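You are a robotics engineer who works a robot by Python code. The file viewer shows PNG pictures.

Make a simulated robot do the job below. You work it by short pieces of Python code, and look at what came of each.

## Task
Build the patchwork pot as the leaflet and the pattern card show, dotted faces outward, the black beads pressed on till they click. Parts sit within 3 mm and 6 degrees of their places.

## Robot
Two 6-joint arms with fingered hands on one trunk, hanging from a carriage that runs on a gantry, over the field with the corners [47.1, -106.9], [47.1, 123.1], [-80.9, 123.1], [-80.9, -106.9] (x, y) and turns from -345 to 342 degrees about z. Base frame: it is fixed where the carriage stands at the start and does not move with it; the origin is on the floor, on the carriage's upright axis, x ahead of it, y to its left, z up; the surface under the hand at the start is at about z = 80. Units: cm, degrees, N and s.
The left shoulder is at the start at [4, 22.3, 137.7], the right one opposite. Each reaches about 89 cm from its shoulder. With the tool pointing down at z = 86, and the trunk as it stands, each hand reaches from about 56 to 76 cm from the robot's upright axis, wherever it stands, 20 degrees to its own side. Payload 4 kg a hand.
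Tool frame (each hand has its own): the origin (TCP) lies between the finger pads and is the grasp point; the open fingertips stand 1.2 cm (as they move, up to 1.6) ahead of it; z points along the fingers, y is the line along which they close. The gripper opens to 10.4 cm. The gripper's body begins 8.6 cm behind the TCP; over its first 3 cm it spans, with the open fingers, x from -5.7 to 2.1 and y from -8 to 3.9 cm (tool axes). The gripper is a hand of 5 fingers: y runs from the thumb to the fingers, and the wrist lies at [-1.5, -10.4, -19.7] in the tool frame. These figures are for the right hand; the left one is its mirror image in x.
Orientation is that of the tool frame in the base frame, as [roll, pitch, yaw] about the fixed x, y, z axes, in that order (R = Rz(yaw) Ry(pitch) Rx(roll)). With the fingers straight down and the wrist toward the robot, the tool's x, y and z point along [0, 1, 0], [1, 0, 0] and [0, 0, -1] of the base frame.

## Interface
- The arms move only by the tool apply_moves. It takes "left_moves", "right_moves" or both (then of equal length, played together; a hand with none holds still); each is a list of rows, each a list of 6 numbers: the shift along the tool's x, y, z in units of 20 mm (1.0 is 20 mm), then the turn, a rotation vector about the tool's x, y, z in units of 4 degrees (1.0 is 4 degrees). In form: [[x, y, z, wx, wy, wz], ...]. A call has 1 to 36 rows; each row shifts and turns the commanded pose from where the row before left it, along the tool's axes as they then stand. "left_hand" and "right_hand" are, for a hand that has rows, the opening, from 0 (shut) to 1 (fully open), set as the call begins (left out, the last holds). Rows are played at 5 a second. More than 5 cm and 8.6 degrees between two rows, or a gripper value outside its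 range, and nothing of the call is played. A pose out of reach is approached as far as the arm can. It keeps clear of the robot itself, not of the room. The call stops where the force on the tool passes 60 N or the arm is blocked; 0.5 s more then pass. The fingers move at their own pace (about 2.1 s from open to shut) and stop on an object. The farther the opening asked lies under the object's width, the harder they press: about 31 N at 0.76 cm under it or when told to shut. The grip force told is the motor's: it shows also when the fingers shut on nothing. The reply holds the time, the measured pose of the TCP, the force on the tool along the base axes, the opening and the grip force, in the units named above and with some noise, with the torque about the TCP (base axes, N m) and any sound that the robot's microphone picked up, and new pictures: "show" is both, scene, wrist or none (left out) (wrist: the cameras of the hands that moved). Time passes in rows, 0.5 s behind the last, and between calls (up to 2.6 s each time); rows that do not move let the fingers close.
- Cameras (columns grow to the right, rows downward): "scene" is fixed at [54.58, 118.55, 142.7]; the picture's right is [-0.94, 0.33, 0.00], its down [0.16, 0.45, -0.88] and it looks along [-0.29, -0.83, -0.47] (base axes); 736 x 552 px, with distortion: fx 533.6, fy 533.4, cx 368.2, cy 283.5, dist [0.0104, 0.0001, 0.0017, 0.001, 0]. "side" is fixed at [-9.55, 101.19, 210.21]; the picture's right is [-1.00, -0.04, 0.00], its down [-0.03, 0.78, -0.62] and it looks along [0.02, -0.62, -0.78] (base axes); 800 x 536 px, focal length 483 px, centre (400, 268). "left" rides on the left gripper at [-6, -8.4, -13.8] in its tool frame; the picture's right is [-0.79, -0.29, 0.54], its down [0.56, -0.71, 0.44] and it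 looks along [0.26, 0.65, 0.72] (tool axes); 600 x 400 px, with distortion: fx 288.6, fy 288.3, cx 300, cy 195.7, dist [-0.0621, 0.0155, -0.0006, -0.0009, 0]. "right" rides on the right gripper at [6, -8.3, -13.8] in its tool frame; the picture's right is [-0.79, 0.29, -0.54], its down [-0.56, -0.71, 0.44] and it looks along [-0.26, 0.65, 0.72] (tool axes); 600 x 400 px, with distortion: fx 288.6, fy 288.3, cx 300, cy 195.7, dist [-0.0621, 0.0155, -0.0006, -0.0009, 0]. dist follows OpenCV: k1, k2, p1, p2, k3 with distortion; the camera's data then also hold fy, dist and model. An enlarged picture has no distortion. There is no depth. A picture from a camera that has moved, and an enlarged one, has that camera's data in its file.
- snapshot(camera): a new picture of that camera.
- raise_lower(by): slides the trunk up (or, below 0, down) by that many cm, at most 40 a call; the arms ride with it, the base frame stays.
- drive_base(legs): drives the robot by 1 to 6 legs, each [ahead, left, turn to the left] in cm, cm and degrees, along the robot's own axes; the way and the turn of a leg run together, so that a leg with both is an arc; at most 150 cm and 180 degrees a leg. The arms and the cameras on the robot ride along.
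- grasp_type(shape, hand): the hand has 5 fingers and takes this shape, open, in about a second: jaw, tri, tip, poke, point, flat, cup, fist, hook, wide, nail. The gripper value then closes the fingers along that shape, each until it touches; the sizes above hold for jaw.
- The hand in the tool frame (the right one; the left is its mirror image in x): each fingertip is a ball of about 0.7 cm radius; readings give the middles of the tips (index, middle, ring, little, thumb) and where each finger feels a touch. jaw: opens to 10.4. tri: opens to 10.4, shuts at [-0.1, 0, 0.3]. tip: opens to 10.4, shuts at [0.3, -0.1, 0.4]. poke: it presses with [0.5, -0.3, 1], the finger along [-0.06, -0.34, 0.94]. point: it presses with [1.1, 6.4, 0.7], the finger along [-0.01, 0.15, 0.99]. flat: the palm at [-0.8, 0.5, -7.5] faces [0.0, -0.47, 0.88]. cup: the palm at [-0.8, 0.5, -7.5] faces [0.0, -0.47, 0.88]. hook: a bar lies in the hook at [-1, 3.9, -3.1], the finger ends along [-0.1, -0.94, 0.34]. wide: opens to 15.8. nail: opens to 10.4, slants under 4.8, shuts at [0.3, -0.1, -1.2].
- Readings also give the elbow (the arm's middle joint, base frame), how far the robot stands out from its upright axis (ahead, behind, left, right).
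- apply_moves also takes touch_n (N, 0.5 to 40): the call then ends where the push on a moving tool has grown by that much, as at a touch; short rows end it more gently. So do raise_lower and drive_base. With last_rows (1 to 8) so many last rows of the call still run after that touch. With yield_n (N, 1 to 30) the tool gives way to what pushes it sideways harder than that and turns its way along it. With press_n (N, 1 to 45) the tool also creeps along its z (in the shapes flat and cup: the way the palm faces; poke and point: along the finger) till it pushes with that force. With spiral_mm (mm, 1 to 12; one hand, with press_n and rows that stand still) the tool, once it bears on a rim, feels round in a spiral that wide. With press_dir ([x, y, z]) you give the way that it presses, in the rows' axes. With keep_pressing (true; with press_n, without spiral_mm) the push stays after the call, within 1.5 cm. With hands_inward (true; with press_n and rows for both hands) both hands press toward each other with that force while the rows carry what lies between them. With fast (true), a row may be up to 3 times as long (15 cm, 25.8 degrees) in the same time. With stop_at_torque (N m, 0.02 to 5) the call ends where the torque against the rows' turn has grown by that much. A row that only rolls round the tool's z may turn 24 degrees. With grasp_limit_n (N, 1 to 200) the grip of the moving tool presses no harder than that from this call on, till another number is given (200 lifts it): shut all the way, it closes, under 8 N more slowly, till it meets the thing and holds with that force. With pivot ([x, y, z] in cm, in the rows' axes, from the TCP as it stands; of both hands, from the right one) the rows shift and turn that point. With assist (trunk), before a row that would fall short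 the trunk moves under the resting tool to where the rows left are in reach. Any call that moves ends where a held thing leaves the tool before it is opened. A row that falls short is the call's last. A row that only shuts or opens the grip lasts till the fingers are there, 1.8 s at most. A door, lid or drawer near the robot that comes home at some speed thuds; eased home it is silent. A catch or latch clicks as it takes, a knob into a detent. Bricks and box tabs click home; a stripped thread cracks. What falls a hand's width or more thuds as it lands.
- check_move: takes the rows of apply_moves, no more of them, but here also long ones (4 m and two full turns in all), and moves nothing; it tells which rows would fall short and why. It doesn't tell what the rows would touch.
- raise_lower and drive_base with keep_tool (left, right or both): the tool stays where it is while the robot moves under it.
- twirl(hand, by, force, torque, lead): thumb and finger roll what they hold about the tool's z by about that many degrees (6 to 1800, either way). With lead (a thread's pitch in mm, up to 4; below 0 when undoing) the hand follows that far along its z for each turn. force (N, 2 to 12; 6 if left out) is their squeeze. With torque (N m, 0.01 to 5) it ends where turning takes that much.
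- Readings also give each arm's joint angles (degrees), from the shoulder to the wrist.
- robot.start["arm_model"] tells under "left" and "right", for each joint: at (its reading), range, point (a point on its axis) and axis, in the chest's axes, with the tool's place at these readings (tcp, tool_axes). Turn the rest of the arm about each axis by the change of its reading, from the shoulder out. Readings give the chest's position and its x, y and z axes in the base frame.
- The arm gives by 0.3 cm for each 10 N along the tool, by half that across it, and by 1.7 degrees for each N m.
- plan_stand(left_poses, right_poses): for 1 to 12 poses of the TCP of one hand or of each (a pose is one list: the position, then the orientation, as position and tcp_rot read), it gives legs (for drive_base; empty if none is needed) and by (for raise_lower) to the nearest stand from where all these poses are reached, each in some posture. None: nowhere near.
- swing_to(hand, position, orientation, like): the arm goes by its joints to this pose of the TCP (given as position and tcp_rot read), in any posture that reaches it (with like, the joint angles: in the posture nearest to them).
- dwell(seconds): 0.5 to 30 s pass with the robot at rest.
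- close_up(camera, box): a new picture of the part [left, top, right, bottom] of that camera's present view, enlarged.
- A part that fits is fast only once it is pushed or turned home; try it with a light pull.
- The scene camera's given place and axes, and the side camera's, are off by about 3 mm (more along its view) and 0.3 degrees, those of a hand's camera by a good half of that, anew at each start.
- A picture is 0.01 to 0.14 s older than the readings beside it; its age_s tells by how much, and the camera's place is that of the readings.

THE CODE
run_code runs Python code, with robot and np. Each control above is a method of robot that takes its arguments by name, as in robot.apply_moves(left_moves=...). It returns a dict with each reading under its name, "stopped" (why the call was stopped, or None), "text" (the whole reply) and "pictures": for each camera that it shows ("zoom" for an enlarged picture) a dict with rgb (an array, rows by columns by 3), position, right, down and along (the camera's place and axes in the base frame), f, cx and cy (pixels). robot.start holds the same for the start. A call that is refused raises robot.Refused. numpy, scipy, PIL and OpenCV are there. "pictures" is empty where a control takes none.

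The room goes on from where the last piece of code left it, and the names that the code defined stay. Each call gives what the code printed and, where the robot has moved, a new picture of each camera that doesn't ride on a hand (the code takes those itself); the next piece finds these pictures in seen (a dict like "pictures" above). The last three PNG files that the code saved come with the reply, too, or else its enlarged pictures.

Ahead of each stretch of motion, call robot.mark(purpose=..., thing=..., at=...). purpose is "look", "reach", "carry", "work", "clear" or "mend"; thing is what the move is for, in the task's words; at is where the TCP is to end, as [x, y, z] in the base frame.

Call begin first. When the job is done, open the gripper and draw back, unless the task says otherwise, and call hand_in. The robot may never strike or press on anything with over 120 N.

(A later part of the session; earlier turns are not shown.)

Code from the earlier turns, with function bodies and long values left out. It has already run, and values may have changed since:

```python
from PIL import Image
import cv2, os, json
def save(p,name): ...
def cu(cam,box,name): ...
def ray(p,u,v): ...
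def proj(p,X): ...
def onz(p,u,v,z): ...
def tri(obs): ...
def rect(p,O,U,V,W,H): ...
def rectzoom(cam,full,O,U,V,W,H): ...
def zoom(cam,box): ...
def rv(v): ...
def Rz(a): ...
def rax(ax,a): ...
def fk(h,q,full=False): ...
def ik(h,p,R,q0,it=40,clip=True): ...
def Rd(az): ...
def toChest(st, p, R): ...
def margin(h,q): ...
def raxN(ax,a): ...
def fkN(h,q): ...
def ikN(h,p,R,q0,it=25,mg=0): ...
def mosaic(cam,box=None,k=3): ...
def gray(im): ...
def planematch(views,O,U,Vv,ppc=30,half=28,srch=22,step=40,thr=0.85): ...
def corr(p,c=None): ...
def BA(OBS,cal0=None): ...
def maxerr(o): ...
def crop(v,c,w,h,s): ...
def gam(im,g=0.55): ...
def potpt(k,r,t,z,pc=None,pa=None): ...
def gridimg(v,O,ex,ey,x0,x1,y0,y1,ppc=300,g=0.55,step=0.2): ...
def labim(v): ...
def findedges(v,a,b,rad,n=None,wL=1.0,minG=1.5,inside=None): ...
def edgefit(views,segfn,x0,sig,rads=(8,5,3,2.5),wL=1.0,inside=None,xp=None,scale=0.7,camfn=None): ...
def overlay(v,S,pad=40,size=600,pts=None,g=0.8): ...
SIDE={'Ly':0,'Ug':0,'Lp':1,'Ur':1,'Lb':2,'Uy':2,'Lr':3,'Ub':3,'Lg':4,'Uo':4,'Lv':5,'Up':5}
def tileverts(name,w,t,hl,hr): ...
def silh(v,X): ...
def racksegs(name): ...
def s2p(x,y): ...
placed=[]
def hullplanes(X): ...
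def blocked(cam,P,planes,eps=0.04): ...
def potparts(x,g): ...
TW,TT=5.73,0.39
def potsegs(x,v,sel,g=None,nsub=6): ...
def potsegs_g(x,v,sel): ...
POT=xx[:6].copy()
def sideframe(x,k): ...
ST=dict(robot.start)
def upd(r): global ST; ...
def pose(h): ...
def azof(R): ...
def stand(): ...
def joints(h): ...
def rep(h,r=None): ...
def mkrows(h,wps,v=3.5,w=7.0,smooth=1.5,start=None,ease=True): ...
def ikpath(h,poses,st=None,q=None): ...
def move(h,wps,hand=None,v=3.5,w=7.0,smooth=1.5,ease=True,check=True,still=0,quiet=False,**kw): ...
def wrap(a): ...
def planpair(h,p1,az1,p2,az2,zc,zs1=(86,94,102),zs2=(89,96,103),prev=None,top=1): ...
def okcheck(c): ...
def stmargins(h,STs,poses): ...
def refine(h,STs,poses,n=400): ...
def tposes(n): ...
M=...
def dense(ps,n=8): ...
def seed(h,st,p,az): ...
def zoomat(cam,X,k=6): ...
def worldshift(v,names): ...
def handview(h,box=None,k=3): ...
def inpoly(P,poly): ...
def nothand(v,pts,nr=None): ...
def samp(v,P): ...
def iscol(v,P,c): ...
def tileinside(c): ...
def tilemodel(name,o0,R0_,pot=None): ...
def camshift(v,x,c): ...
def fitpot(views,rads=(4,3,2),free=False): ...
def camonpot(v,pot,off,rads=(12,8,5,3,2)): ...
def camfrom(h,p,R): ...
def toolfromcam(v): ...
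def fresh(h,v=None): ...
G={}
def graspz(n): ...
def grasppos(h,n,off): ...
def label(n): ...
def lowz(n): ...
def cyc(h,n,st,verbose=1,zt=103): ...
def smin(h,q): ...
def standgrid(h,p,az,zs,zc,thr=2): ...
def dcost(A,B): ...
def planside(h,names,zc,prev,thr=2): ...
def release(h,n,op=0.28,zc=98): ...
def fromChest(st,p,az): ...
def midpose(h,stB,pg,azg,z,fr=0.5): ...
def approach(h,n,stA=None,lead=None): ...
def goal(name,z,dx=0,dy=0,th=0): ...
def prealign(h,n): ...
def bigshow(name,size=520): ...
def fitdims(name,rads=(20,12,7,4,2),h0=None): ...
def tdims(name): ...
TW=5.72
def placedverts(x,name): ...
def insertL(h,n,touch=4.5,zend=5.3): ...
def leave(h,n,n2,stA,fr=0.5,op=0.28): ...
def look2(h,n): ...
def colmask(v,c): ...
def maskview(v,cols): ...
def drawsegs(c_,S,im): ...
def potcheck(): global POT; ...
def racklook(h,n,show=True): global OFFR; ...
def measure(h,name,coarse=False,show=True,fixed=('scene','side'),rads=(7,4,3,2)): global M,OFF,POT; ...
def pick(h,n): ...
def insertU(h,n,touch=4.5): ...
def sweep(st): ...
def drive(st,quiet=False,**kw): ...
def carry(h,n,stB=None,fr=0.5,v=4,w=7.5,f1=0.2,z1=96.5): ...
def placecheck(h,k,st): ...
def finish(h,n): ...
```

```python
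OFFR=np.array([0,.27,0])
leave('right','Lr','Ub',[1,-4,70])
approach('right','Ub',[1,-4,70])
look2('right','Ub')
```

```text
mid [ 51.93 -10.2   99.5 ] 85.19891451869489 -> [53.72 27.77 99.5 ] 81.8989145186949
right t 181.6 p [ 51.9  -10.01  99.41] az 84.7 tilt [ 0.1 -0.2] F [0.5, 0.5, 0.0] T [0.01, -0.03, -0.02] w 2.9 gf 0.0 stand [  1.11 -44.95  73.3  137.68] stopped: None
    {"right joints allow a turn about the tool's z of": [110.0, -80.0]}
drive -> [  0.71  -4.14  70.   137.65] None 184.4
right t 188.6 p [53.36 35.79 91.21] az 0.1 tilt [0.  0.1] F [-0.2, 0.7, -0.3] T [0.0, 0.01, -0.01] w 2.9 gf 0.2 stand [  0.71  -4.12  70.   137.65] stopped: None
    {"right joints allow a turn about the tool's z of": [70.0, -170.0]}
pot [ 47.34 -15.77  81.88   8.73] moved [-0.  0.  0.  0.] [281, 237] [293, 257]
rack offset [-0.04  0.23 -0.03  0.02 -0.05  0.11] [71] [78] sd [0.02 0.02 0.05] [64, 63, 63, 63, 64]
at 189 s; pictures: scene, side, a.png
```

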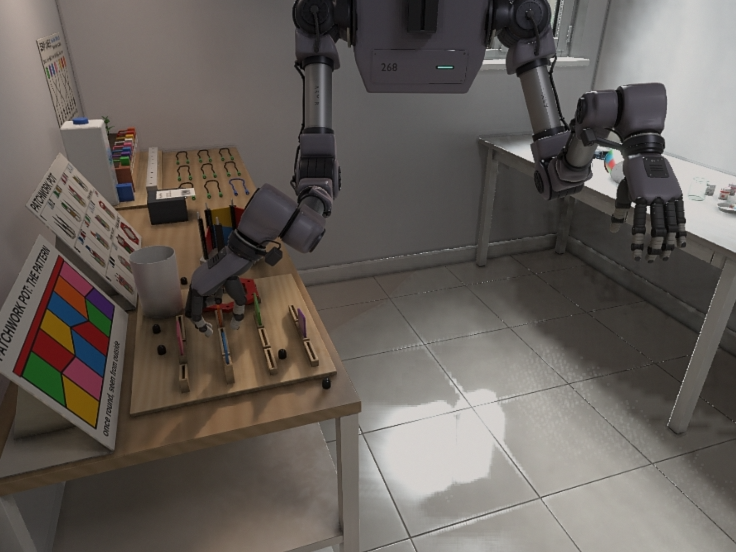

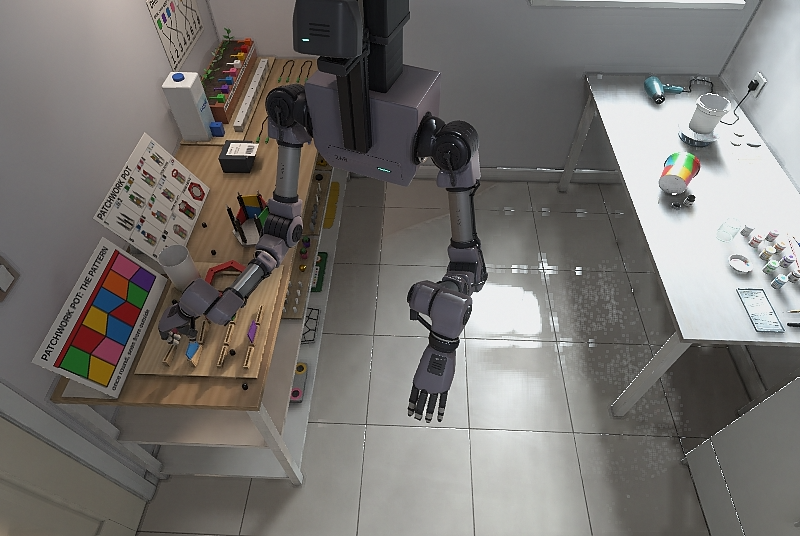

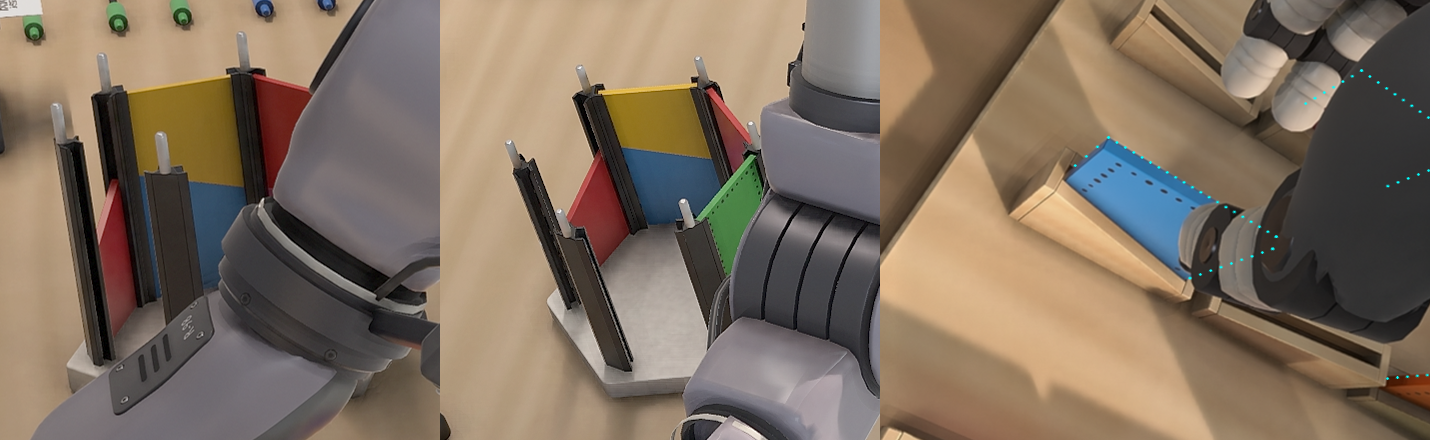

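```python
print(ST['right_elbow'])
OFF=np.array([0.12,-0.4,-0.1])
pick('right','Ub')
carry('right','Ub',[1,-45,74])
measure('right','Ub',coarse=True)
```

```text
[27.89, 7.44, 107.23]
right t 191.5 p [53.46 35.87 87.6 ] az 0.1 tilt [0.1 0.1] F [-0.5, 0.4, -0.3] T [0.02, 0.03, 0.06] w 0.01 gf 14.6 stand [  0.71  -4.11  70.   137.65] stopped: None
    {'left_mean force': [0.01, 0.02, 0.14], 'right_mean force': [-0.07, 0.07, 0.24], 'right_touch': [[0.56, 0.26, 0.32], [-0.89, 0.22, 0.43], None, None, [-0.02, -0.25, 0.3]], "right joints allow a turn about the tool's z of": [60.0, -160.0]}
mid [ 53.71  27.45 103.71] 77.41328382457847 -> [ 51.67  -9.82 103.71] 81.41328382457847
drive -> [  1.46 -44.23  73.9  137.76] None 198.2
right t 202.2 p [ 52.48 -18.13 101.25] az 158.9 tilt [0.1 0.3] F [-0.2, 0.2, -0.7] T [0.0, -0.02, 0.02] w 0.01 gf 14.8 stand [  1.45 -44.25  74.   137.76] stopped: None
    {'right_touch': [[0.65, 0.29, 0.26], [-0.97, 0.17, 0.45], None, None, [0.07, -0.06, 0.35]], "right joints allow a turn about the tool's z of": [20.0, -20.0]}
pot moved [ 0.   -0.    0.    0.04] [422, 307] [436, 328]
camshift [-0.1   0.35  0.05  0.04 -0.08  0.12] [305] [310]
  tile in side frame [ 0.14  0.38 20.17] [-3.29  1.09 -3.01] [87] [87] sd [0.02 0.06 0.09 0.34 0.22 0.23]
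  tile in side frame [ 0.15  0.4  20.15] [-3.41  1.04 -2.96] [87, 57, 65] [87, 57, 65] sd [0.01 0.01 0.01 0.14 0.14 0.16]
  in hand [-0.23 -0.03 -0.79] [-3.55  0.7  -3.06]
at 202 s; pictures: scene, side, a.png
```

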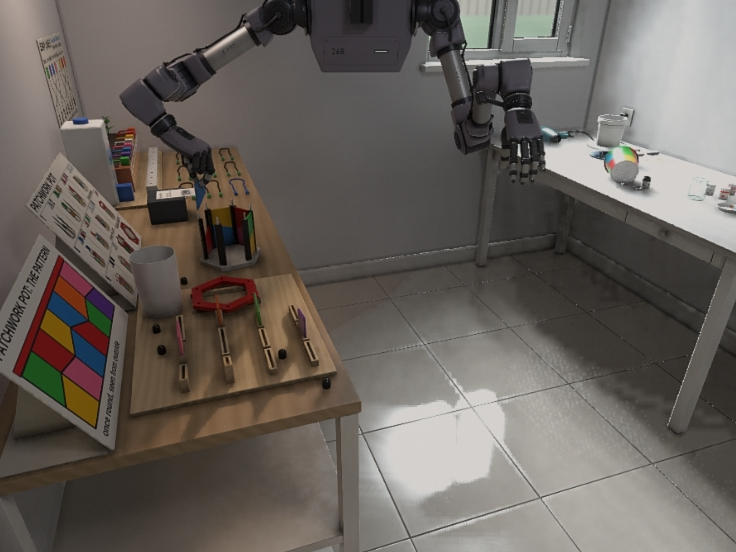

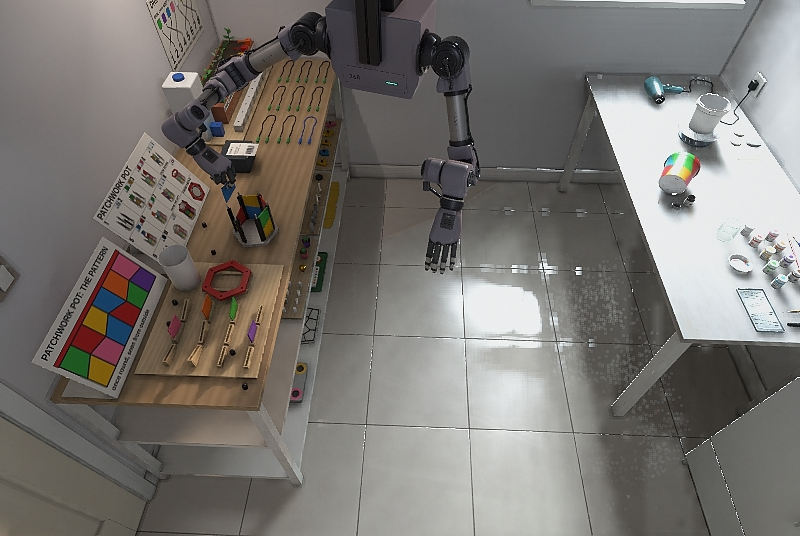

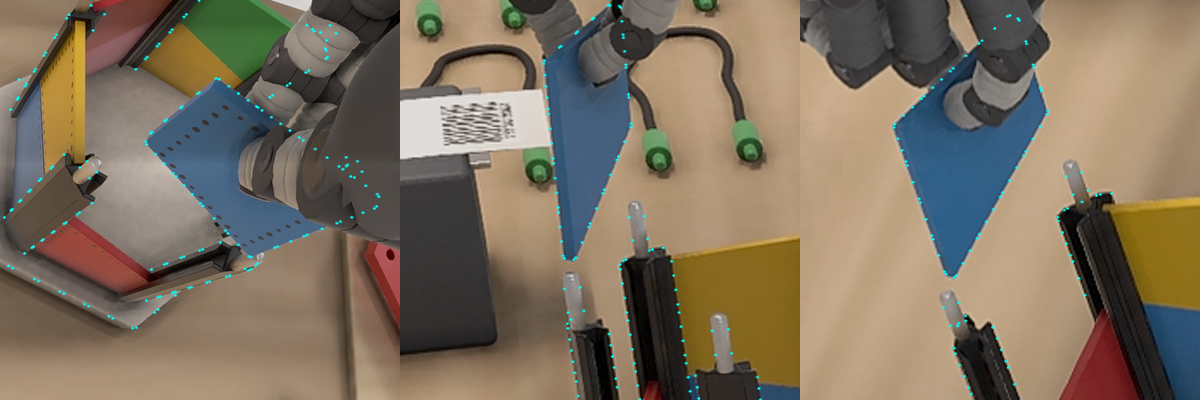

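```python
finish('right','Ub')
```

```text
right t 203.9 p [ 52.72 -18.45  99.42] az 161.8 tilt [-3.4 -1. ] F [0.5, 0.4, -0.1] T [-0.03, 0.01, 0.01] w 0.01 gf 14.9 stand [  1.46 -44.26  74.   137.76] stopped: None
    {'right_touch': [[0.64, 0.31, 0.36], [-0.99, 0.22, 0.37], None, None, [0.06, -0.11, 0.32]], "right joints allow a turn about the tool's z of": [30.0, -20.0]}
pot moved [ 0.   -0.01  0.    0.03] [421, 306] [436, 328]
camshift [-0.11  0.38  0.01 -0.08 -0.03  0.08] [350] [352]
  tile in side frame [-0.11  0.06 18.3 ] [-0.18 -0.13 -0.26] [88] [88] sd [0.02 0.06 0.08 0.32 0.22 0.24]
  tile in side frame [-0.12  0.04 18.33] [-0.13 -0.07 -0.13] [88, 52, 66] [88, 53, 66] sd [0.01 0.01 0.01 0.14 0.14 0.16]
  in hand [-0.25 -0.04 -0.8 ] [-3.5   0.87 -3.13]
right t 209.1 p [ 52.91 -18.51  92.03] az 161.9 tilt [-3.4 -1. ] F [-0.8, -1.4, 2.6] T [-0.01, 0.02, 0.04] w 0.01 gf 14.8 stand [  1.45 -44.26  74.   137.76] stopped: None
    {'right_touch': [[0.58, 0.28, 0.27], [-1.02, 0.16, 0.42], None, None, [0.02, -0.24, 0.29]], "right joints allow a turn about the tool's z of": [200.0, -30.0]}
pot moved [ 0.   -0.01  0.    0.05] [390, 279] [408, 304]
camshift [-0.14  0.36  0.03 -0.04  0.04  0.06] [391] [394]
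  tile in side frame [ 0.05 -0.03 11.03] [-0.24 -0.07  0.06] [23] [23] sd [0.3  0.24 0.28 2.78 2.78 2.15]
  tile in side frame [ 0.04 -0.06 10.98] [ 0.41 -0.04 -0.21] [23, 10, 18] [23, 10, 18] sd [0.24 0.1  0.11 1.15 0.92 0.84]
  in hand [-0.24 -0.08 -0.75] [-2.96  0.88 -3.3 ]
at 209 s; pictures: scene, side, a.png
```

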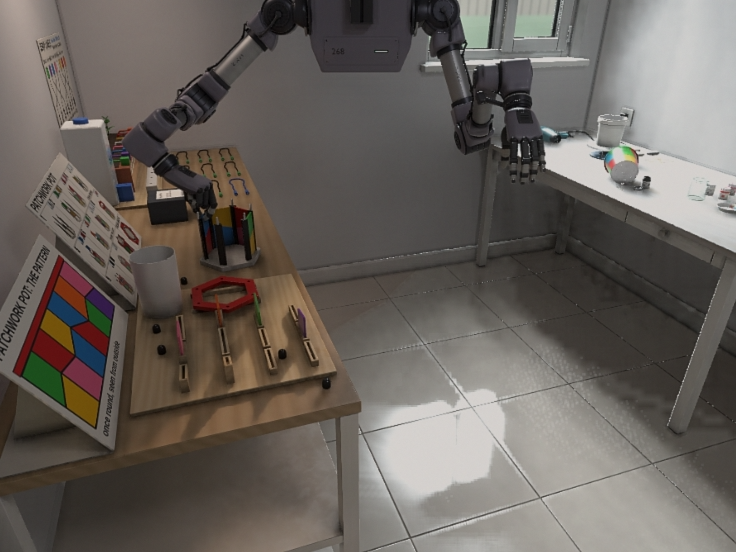

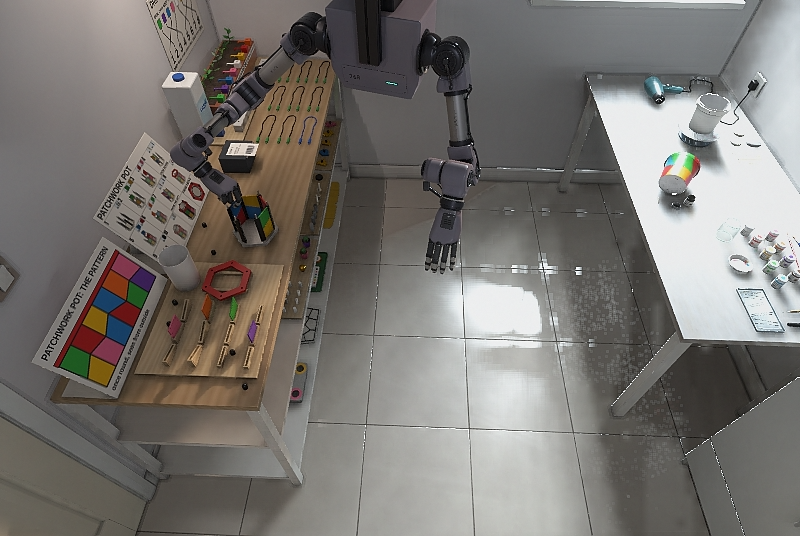

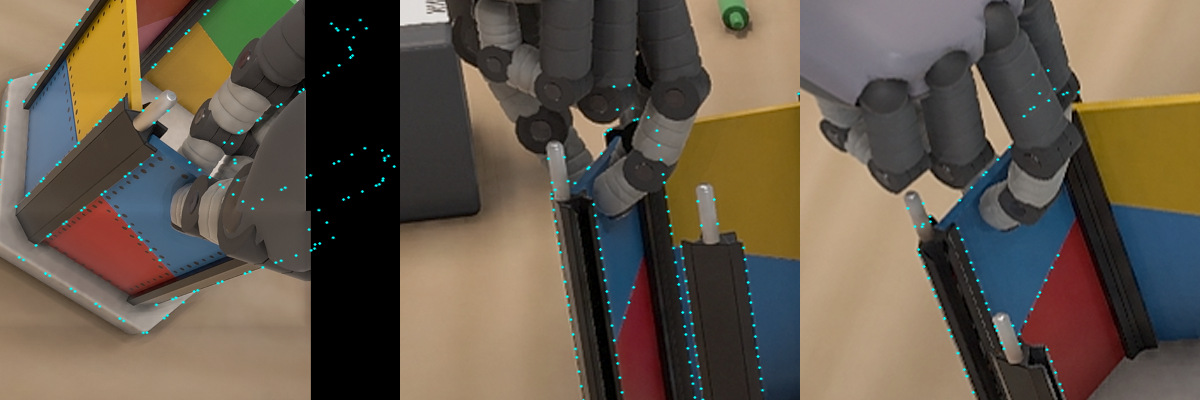

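```python
for thr in (2,6,9):
    As,B,c=planside('left',('Lg','Uo'),137.7,stand(),thr);print([a.round(0).tolist() for a in As],B.round(0).tolist(),round(c))
    As,B2,c=planside('left',('Lv','Up'),137.7,B[:3],thr);print('   ',[a.round(0).tolist() for a in As],B2.round(0).tolist(),round(c))
def placecheck(h,k,st):
    o,Rs=sideframe(POT,k);az=azof(Rs);st=np.r_[st,137.75];c=o+Rs[:,1]*0.4;s=1 if h=='right' else -1
    q=seed(h,st,np.r_[c[:2],103],az);out=[]
    for z,da,tx,ty in((103.7,0,0,0),(100,8,-6,0),(98,8,-6,-5),(92,8,-6,0),(92,-4,0,0)):
        q,e=ik(h,*toChest(st,np.r_[c[:2],z],Rd(az+da*s)@rv(np.radians([tx,ty*s,0]))),q);out.append((q.round(0).tolist(),float(round(e,2)),float(round(smin(h,q),1))))
    return out
for st in ([2,-17,-40],[-2,2,-55],[0,15,-65]):
    print(st);[print('  ',o_) for o_ in placecheck('left',4,st)]
```

```text
[[1.0, -19.0, 0.0, 45.0, 40.0, 0.0, 12.0], [1.0, -16.0, -10.0, 45.0, 45.0, 10.0, 12.0]] [2.0, -17.0, -40.0, 35.0, 35.0, -101.0, 6.0] 190
    [[-22.0, 19.0, -40.0, 40.0, 45.0, 40.0, 10.0], [-15.0, 19.0, -45.0, 48.0, 60.0, 45.0, 12.0]] [-15.0, 20.0, -45.0, 65.0, 22.0, -36.0, 12.0] 76
[[-6.0, -11.0, -10.0, 45.0, 40.0, 10.0, 12.0], [-4.0, -6.0, -20.0, 45.0, 45.0, 20.0, 12.0]] [-5.0, -7.0, -50.0, 40.0, 40.0, -91.0, 8.0] 191
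    [[-22.0, 25.0, -45.0, 40.0, 45.0, 45.0, 11.0], [-15.0, 19.0, -45.0, 48.0, 60.0, 45.0, 12.0]] [-15.0, 20.0, -45.0, 65.0, 22.0, -36.0, 12.0] 71
[[-7.0, 8.0, -20.0, 45.0, 30.0, 20.0, 12.0], [-7.0, 17.0, -45.0, 40.0, 45.0, 45.0, 11.0]] [-6.0, 15.0, -70.0, 45.0, 45.0, -71.0, 11.0] 206
    [[-22.0, 30.0, -50.0, 40.0, 45.0, 50.0, 12.0], [-14.0, 24.0, -50.0, 45.0, 60.0, 50.0, 12.0]] [-14.0, 23.0, -50.0, 65.0, 25.0, -31.0, 12.0] 67
[2, -17, -40]
   ([0.0, 60.0, 119.0, 99.0, -93.0, -70.0], 0.0, 4.7)
   ([4.0, 50.0, 110.0, 97.0, -104.0, -81.0], 0.0, 6.4)
   ([-1.0, 52.0, 110.0, 97.0, -97.0, -88.0], 0.0, 6.2)
   ([3.0, 39.0, 100.0, 84.0, -107.0, -92.0], 0.0, 7.7)
   ([-3.0, 42.0, 108.0, 80.0, -95.0, -80.0], 0.0, 7.1)
[-2, 2, -55]
   ([13.0, 46.0, 109.0, 86.0, -100.0, -60.0], 0.01, 6.6)
   ([14.0, 42.0, 100.0, 88.0, -104.0, -74.0], 0.0, 7.5)
   ([10.0, 43.0, 101.0, 88.0, -97.0, -79.0], 0.0, 7.4)
   ([13.0, 34.0, 89.0, 78.0, -102.0, -85.0], 0.0, 8.2)
   ([7.0, 35.0, 98.0, 72.0, -94.0, -72.0], 0.0, 8.3)
[0, 15, -65]
   ([18.0, 40.0, 105.0, 78.0, -100.0, -54.0], 0.01, 7.4)
   ([18.0, 38.0, 95.0, 82.0, -100.0, -68.0], 0.0, 8.0)
   ([14.0, 38.0, 97.0, 81.0, -94.0, -72.0], 0.0, 8.0)
   ([17.0, 31.0, 85.0, 74.0, -97.0, -79.0], 0.0, 8.2)
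   ([12.0, 31.0, 94.0, 66.0, -91.0, -65.0], 0.0, 8.9)
at 209 s; pictures: none, as the robot has not moved
```

```python
h='right';p,R=pose(h);m,am=fromChest(stand(),np.array([50,-33,104-stand()[3]]),35)
robot.mark(purpose='clear',thing=label('Ub'),at=m.tolist())
rows,_=mkrows(h,[(np.r_[p[:2],98],Rd(azof(R)),1.8),(m,Rd(am))],v=4,w=7.5,smooth=1.2);rows=[[0.]*6]*2+rows
c=robot.check_move(right_moves=rows);assert okcheck(c),c['text']
r=upd(robot.apply_moves(right_moves=rows,right_hand=0.28));rep(h,r);placed.append('Ub')
h='left';n='Lg';OFFR=np.array([0,0.,0]);g=grasppos(h,n,OFFR)
robot.mark(purpose='reach',thing=label(n),at=g.tolist())
upd(robot.grasp_type(shape='tri',hand='left'))
drive([-6,-8,-12]);p,R=pose(h);print(p)
r=move(h,[(g+[0,0,7],Rd(0)),(g+[0,0,3.6],Rd(0),1.5)],v=2.5,hand=0.28,still=1)
look2(h,n)
```

```text
right t 213.8 p [ 46.99  -5.36 103.84] az 109.0 tilt [-0.1 -0. ] F [0.6, -0.8, -0.4] T [-0.02, 0.04, 0.0] w 2.84 gf 0.1 stand [  1.46 -44.26  73.9  137.76] stopped: None
    {"right joints allow a turn about the tool's z of": [130.0, -50.0]}
drive -> [ -6.03  -7.37 -13.2  137.61] None 219.0
[ 51.03  13.61 106.47]
left t 221.5 p [45.61 20.52 89.53] az -0.0 tilt [ 0. -0.] F [-0.4, -1.1, -0.1] T [-0.02, 0.02, 0.05] w 2.79 gf 0.1 stand [ -6.02  -7.35 -13.2  137.61] stopped: None
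    {"left joints allow a turn about the tool's z of": [120.0, -110.0]}
pot [ 47.35 -15.77  81.87   8.75] moved [0.   0.   0.   0.02] [380, 260] [389, 287]
rack offset [-0.15 -0.06 -0.1  -0.02  0.1  -0.05] [69] [69] sd [0.03 0.02 0.04] [67, 67, 67, 67, 67]
at 221 s; pictures: scene, side, a.png
```

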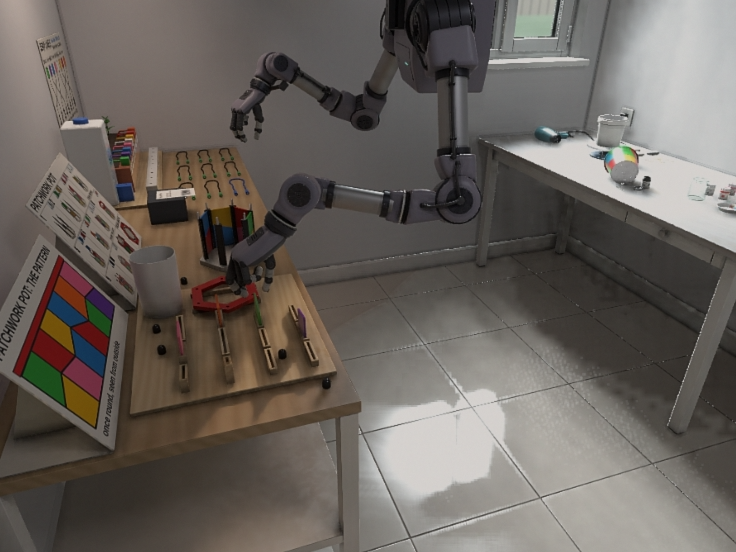

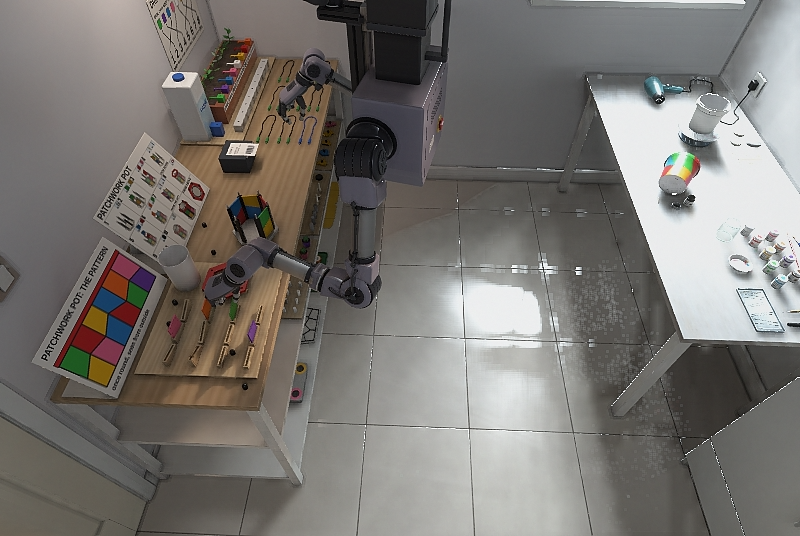

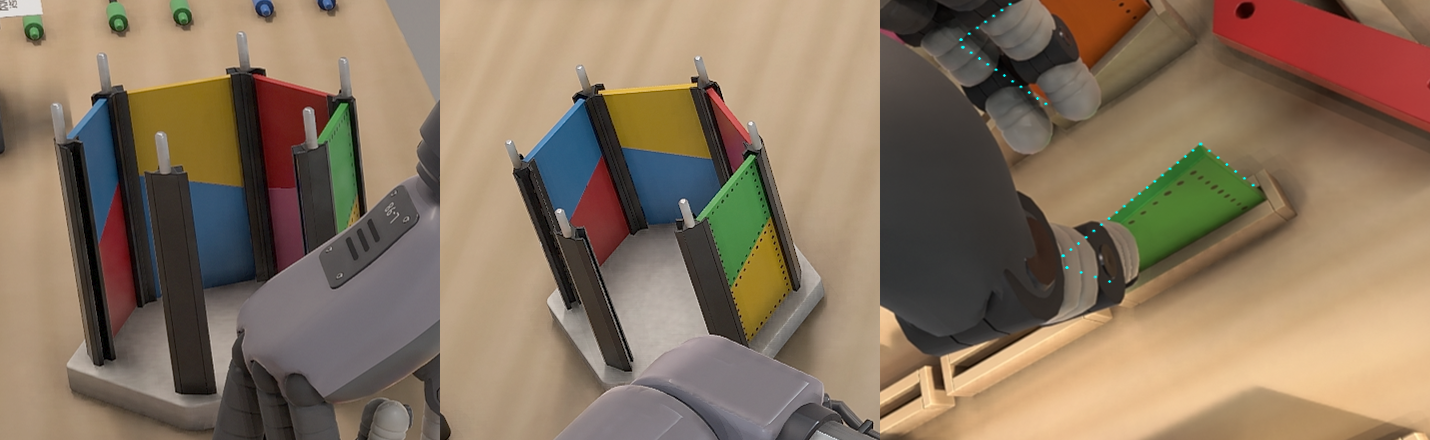

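```python
OFF=np.array([0.,0.,0.])
pick('left','Lg')
carry('left','Lg',[-3,2,-55])
measure('left','Lg',coarse=True);print(joints('left'))
```

```text
left t 224.6 p [45.75 20.43 85.91] az -0.1 tilt [ 0. -0.] F [0.5, 0.1, 0.0] T [-0.02, 0.0, 0.0] w 0.1 gf 14.9 stand [ -6.02  -7.35 -13.2  137.61] stopped: None
    {'left_mean force': [-0.13, -0.12, 0.02], 'left_touch': [[-0.64, 0.25, 0.32], [1.0, 0.19, 0.19], None, None, [0.03, -0.16, 0.27]], 'right_mean force': [0.0, 0.11, 0.12], "left joints allow a turn about the tool's z of": [130.0, -130.0]}
mid [ 44.93  19.39 102.24] -49.77635531847886 -> [ 52.8  -12.03 102.24] -91.57635531847886
drive -> [ -3.08   2.11 -54.4  137.7 ] None 229.8
left t 232.5 p [ 51.5  -12.22  99.85] az -141.5 tilt [0.  0.1] F [0.1, 0.4, 0.5] T [-0.03, 0.03, 0.0] w 0.01 gf 14.9 stand [ -3.08   2.13 -54.5  137.7 ] stopped: None
    {'left_touch': [[-0.68, 0.2, 0.26], [0.97, 0.12, 0.23], None, None, [-0.03, -0.15, 0.29]], "left joints allow a turn about the tool's z of": [10.0, -180.0]}
pot moved [ 0.   -0.02  0.    0.02] [380, 120] [400, 139]
camshift [-0.35  0.22  0.31 -0.14 -0.09  0.05] [355] [363]
  tile in side frame [ 0.34  0.05 13.77] [-1.5   0.68  5.24] [88] [88] sd [0.03 0.06 0.14 3.2  1.05 0.43]
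  tile in side frame [ 0.37 -0.02 13.9 ] [-4.45 -0.4   4.76] [91, 66, 36] [96, 66, 36] sd [0.01 0.01 0.02 0.23 0.16 0.16]
  in hand [ 0.06 -0.5   4.06] [-4.3  -0.29  4.84]
[  12.6   41.1  103.8   80.7 -100.7  -66.1]
at 233 s; pictures: scene, side, a.png
```

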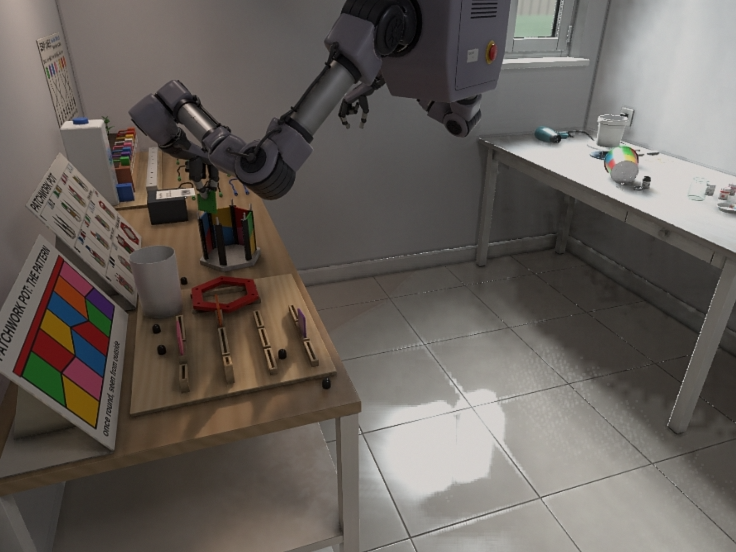

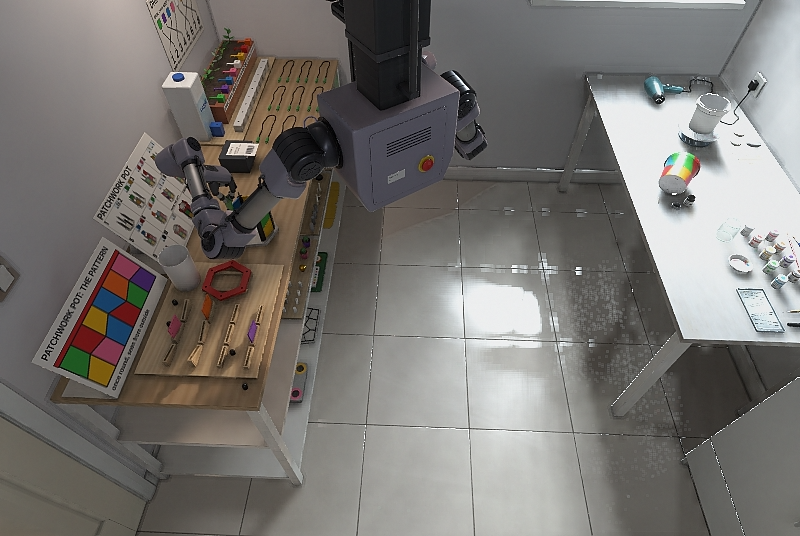

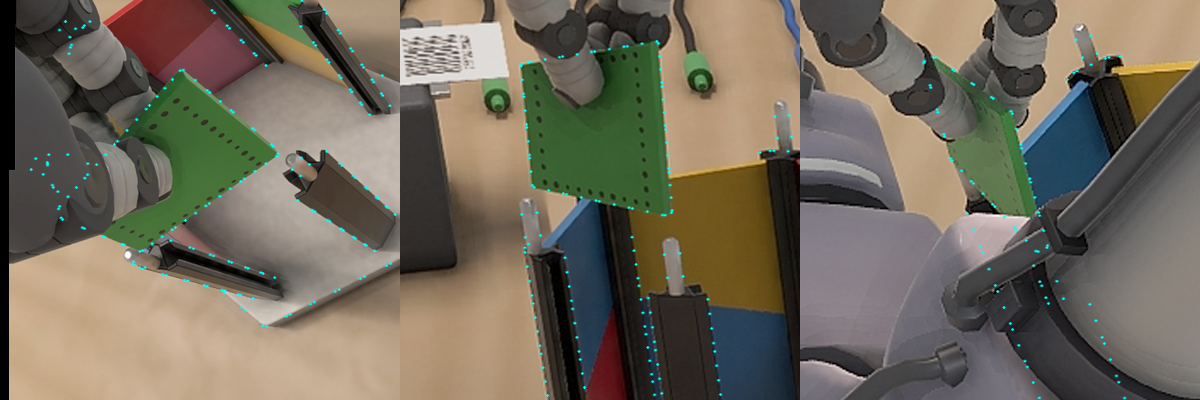

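```python
print(ST['left_elbow']);finish('left','Lg');print(ST['left_elbow'])
```

```text
[40.99, 17.78, 113.01]
left t 234.8 p [ 51.93 -12.    97.6 ] az -146.6 tilt [-4.28  4.81] F [-0.2, 0.1, 0.5] T [0.03, 0.03, 0.0] w 0.01 gf 15.0 stand [ -3.08   2.12 -54.5  137.7 ] stopped: None
    {'left_touch': [[-0.66, 0.19, 0.26], [1.01, 0.17, 0.37], None, None, [0.05, -0.26, 0.26]], "left joints allow a turn about the tool's z of": [20.0, -190.0]}
pot moved [ 0.   -0.03  0.    0.01] [373, 118] [391, 137]
camshift [-0.34  0.08  0.24 -0.01 -0.15  0.14] [432] [436]
  tile in side frame [-0.16 -0.05 11.64] [-0.31  4.27  0.26] [93] [93] sd [0.02 0.04 0.08 0.29 0.15 0.21]
  tile in side frame [-0.15 -0.07 11.66] [-0.11  4.24  0.18] [93, 53, 28] [93, 56, 28] sd [0.01 0.01 0.02 0.17 0.15 0.17]
  in hand [ 0.05 -0.49  4.05] [-4.66 -0.44  5.06]
left t 237.0 p [ 51.64 -12.07  96.85] az -146.5 tilt [-4.39  2.81] F [-0.3, 0.7, 0.5] T [0.01, -0.02, 0.02] w 0.01 gf 15.2 stand [ -3.08   2.1  -54.5  137.7 ] stopped: stopped in row 8 (left hand): the force on the tool changed by as much as was asked; the commanded pose now lies on the row's line, as far along as the tool got
    {'left_touch': [[-0.52, 0.21, 0.31], [1.04, 0.08, 0.26], None, None, [0.09, -0.26, 0.34]], "left joints allow a turn about the tool's z of": [20.0, -190.0], 'stopped in row 8 (left hand)': "the force on the tool changed by as much as was asked; the commanded pose now lies on the row's line, as far along as the tool got"}
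pot moved [ 0.07 -0.05  0.   -0.54] [352, 108] [376, 134]
camshift [-0.44  0.14  0.3  -0.15 -0.11  0.67] [433] [440]
  tile in side frame [-0.08  0.07 10.99] [-0.93  6.04  0.07] [73] [73] sd [0.03 0.05 0.09 0.36 0.22 0.33]
  tile in side frame [-0.04 -0.02 11.15] [-0.45  6.09 -0.03] [69, 13, 22] [72, 29, 23] sd [0.02 0.02 0.03 0.2  0.23 0.28]
  in hand [ 0.26 -0.61  3.85] [-5.08  3.43  4.78]
[40.44, 17.94, 112.69]
at 237 s; pictures: scene, side, a.png
```

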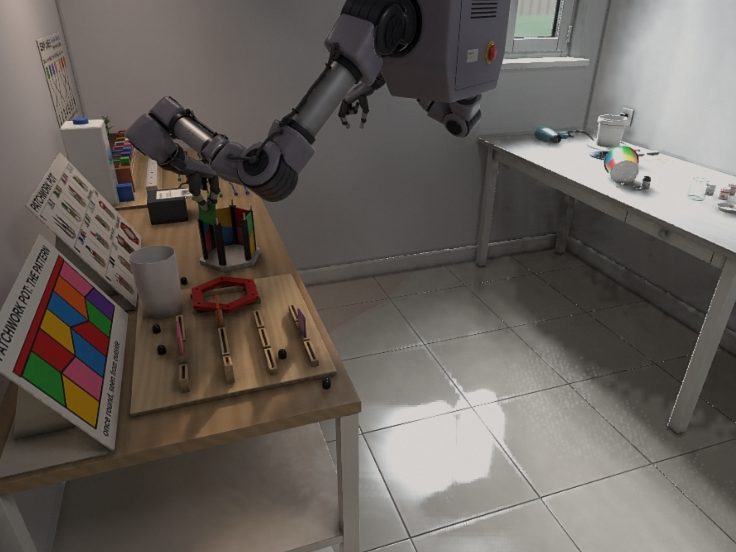

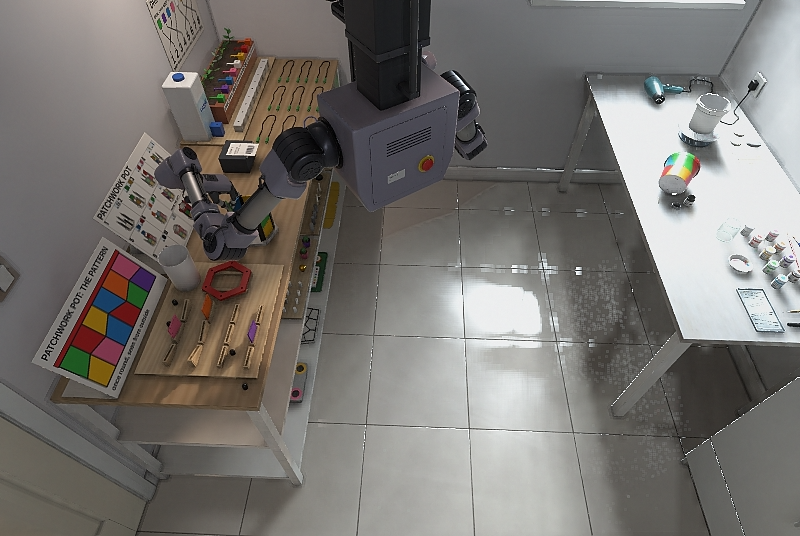

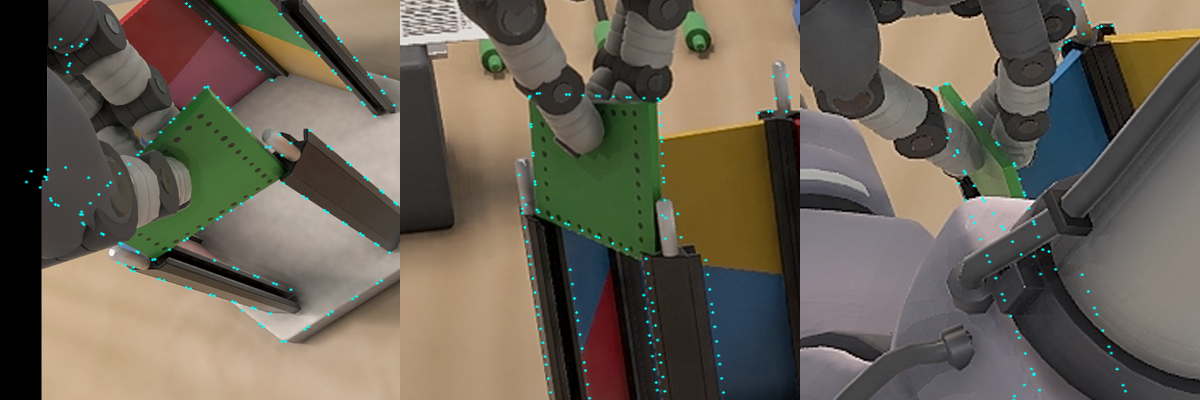

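```python
px,inf=fitpot(M['fv'],rads=(8,5,3,2));print(px,inf['inl'],inf['sd']);POT=px.copy();POT[4:]=0
measure('left','Lg',rads=(6,4,2),show=False)
os_,Rs=sideframe(POT,4);X=(tileverts('Lg',TW,TT,*tdims('Lg'))@M['R'].T+M['o']-os_)@Rs;print('bottom corners L,R',(X[:2]+X[4:6])/2)
hv=mosaic('left',[270,230,390,400],5);c=gam(hv['rgb'],.7);c=cv2.resize(c,(int(c.shape[1]*700/c.shape[0]),700))
z=corr(zoomat('scene',os_+[0,0,11.5],6));c2=crop(z,proj(z,os_+[0,0,12])[0],200,200,3.5)
Image.fromarray(np.hstack([c,gam(c2['rgb'],.6)])).save('a.png')
```

```text
[ 47.42 -15.82  81.88   8.2    0.     0.  ] [352, 107] [0.01 0.02 0.   0.07 0.   0.  ]
pot moved [ 0.   -0.01  0.   -0.  ] [341, 116] [378, 141]
camshift [-0.36  0.09  0.3  -0.15 -0.11  0.13] [429] [436]
  tile in side frame [-0.08  0.06 11.01] [-0.87  6.04  0.05] [73] [73] sd [0.03 0.05 0.1  0.37 0.22 0.33]
  tile in side frame [-0.07  0.05 11.02] [-0.75  5.93 -0.04] [73, 36, 25] [73, 42, 25] sd [0.02 0.02 0.03 0.19 0.19 0.24]
  in hand [ 0.34 -0.55  3.99] [-5.33  3.23  4.24]
bottom corners L,R [[-2.91  0.05 11.31]
 [ 2.78  0.04 10.72]]
at 237 s; pictures: a.png
```

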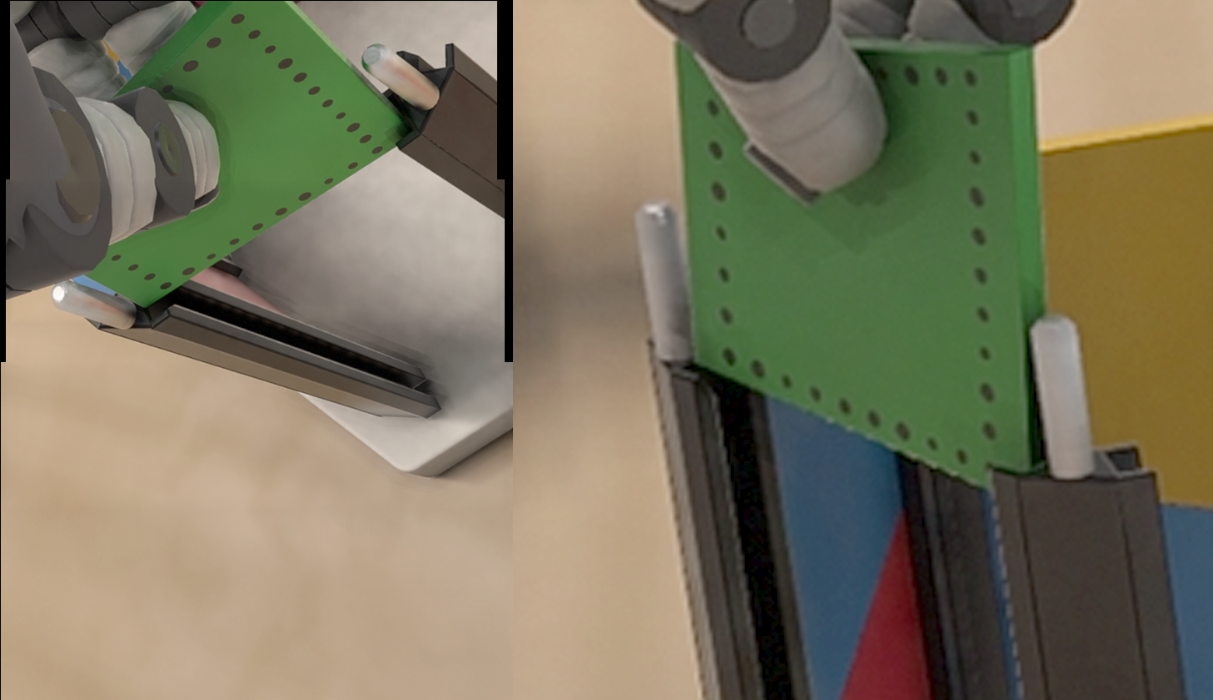

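```python
robot.mark(purpose='carry',thing=label('Lg'),at=goal('Lg',6)[0].tolist())
r=move('left',[(*goal('Lg',11.1,dx=0.08,th=3.5),0.12)],w=1.2,smooth=0.7,touch_n=4,still=1)
measure('left','Lg',rads=(8,5,3,2))
def corners(n):
    os_,Rs=sideframe(POT,SIDE[n]);X=(tileverts(n,TW,TT,*tdims(n))@M['R'].T+M['o']-os_)@Rs;print('bottom corners L,R',((X[:2]+X[4:6])/2).round(2).tolist())
corners('Lg')
```

```text
left t 238.3 p [ 51.88 -11.92  96.85] az -146.2 tilt [-5.1 -0.1] F [0.9, -0.6, -1.5] T [-0.03, -0.02, 0.0] w 0.01 gf 15.2 stand [ -3.08   2.12 -54.5  137.7 ] stopped: None
    {'left_touch': [[-0.58, 0.2, 0.35], [1.01, 0.11, 0.33], None, None, [0.04, -0.16, 0.3]], "left joints allow a turn about the tool's z of": [10.0, -190.0]}
pot moved [0.   0.01 0.   0.01] [358, 130] [381, 144]
camshift [-0.44  0.23  0.2  -0.02 -0.15  0.14] [431] [440]
  tile in side frame [ 0.04 -0.   11.02] [ 0.61  3.27 -0.15] [72] [72] sd [0.03 0.06 0.1  0.37 0.22 0.32]
  tile in side frame [ 0.04  0.01 11.  ] [ 0.66  3.21 -0.17] [72, 45, 19] [72, 46, 19] sd [0.02 0.02 0.03 0.19 0.2  0.25]
  in hand [ 0.38 -0.47  4.03] [-4.54  3.47  4.03]
bottom corners L,R [[-2.81, 0.02, 11.16], [2.9, 0.0, 10.84]]
at 238 s; pictures: scene, side, a.png
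```

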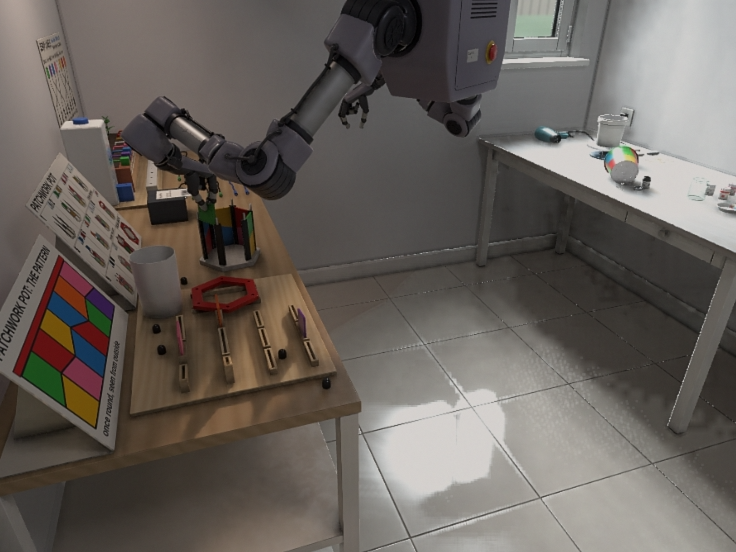

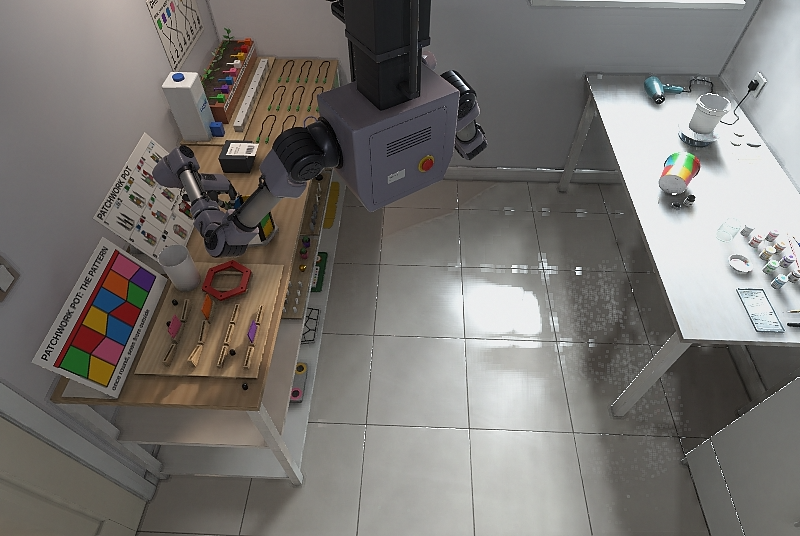

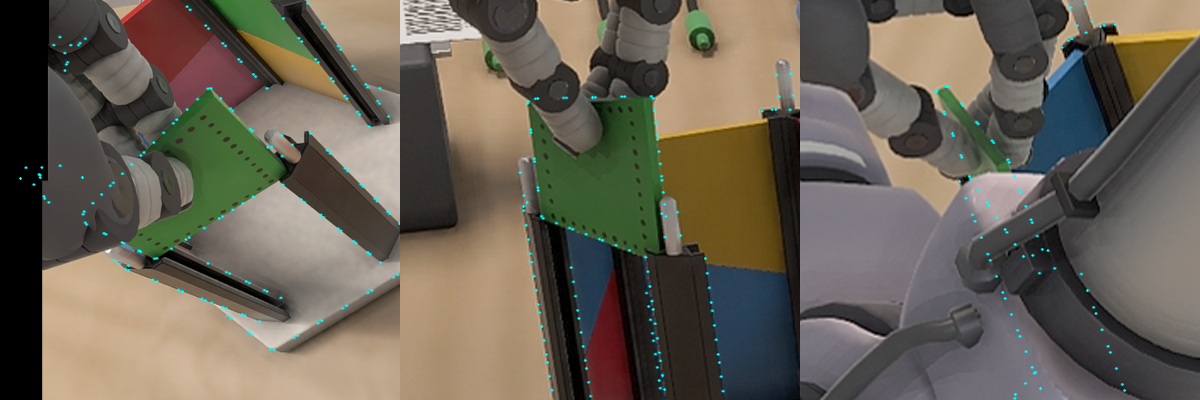

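```python
W=[(10.4,0.04,0.5,0.25),(9.4,0,0,0.5),(92.3-POT[2]-G['o'][2],0,0,0.8)]
r=move('left',[(*goal('Lg',z,dx=dx,th=th),v) for z,dx,th,v in W],w=1.2,smooth=0.7,touch_n=4.5)
measure('left','Lg',rads=(5,3,2))
```

```text
left t 241.1 p [ 51.89 -12.14  92.37] az -145.8 tilt [-4.79 -3.41] F [1.0, 0.0, 0.0] T [-0.04, -0.03, -0.01] w 0.01 gf 15.0 stand [ -3.08   2.12 -54.5  137.7 ] stopped: None
    {'left_touch': [[-0.59, 0.18, 0.32], [1.02, 0.18, 0.28], None, None, [0.01, -0.25, 0.27]], "left joints allow a turn about the tool's z of": [10.0, -200.0]}
pot moved [-0.01  0.05  0.    0.3 ] [361, 110] [368, 122]
camshift [-0.33  0.04  0.18 -0.01 -0.26 -0.06] [438] [448]
  tile in side frame [0.1  0.03 6.52] [-0.09 -0.13 -0.13] [32] [32] sd [0.3  0.14 0.26 1.55 2.72 1.54]
  tile in side frame [0.11 0.08 6.42] [-0.35 -0.41 -0.28] [32, 12, 0] [32, 12, 0] sd [0.26 0.03 0.05 0.63 1.57 1.02]
  in hand [ 0.39 -0.45  4.14] [-4.97  3.13  3.99]
at 241 s; pictures: scene, side, a.png
```

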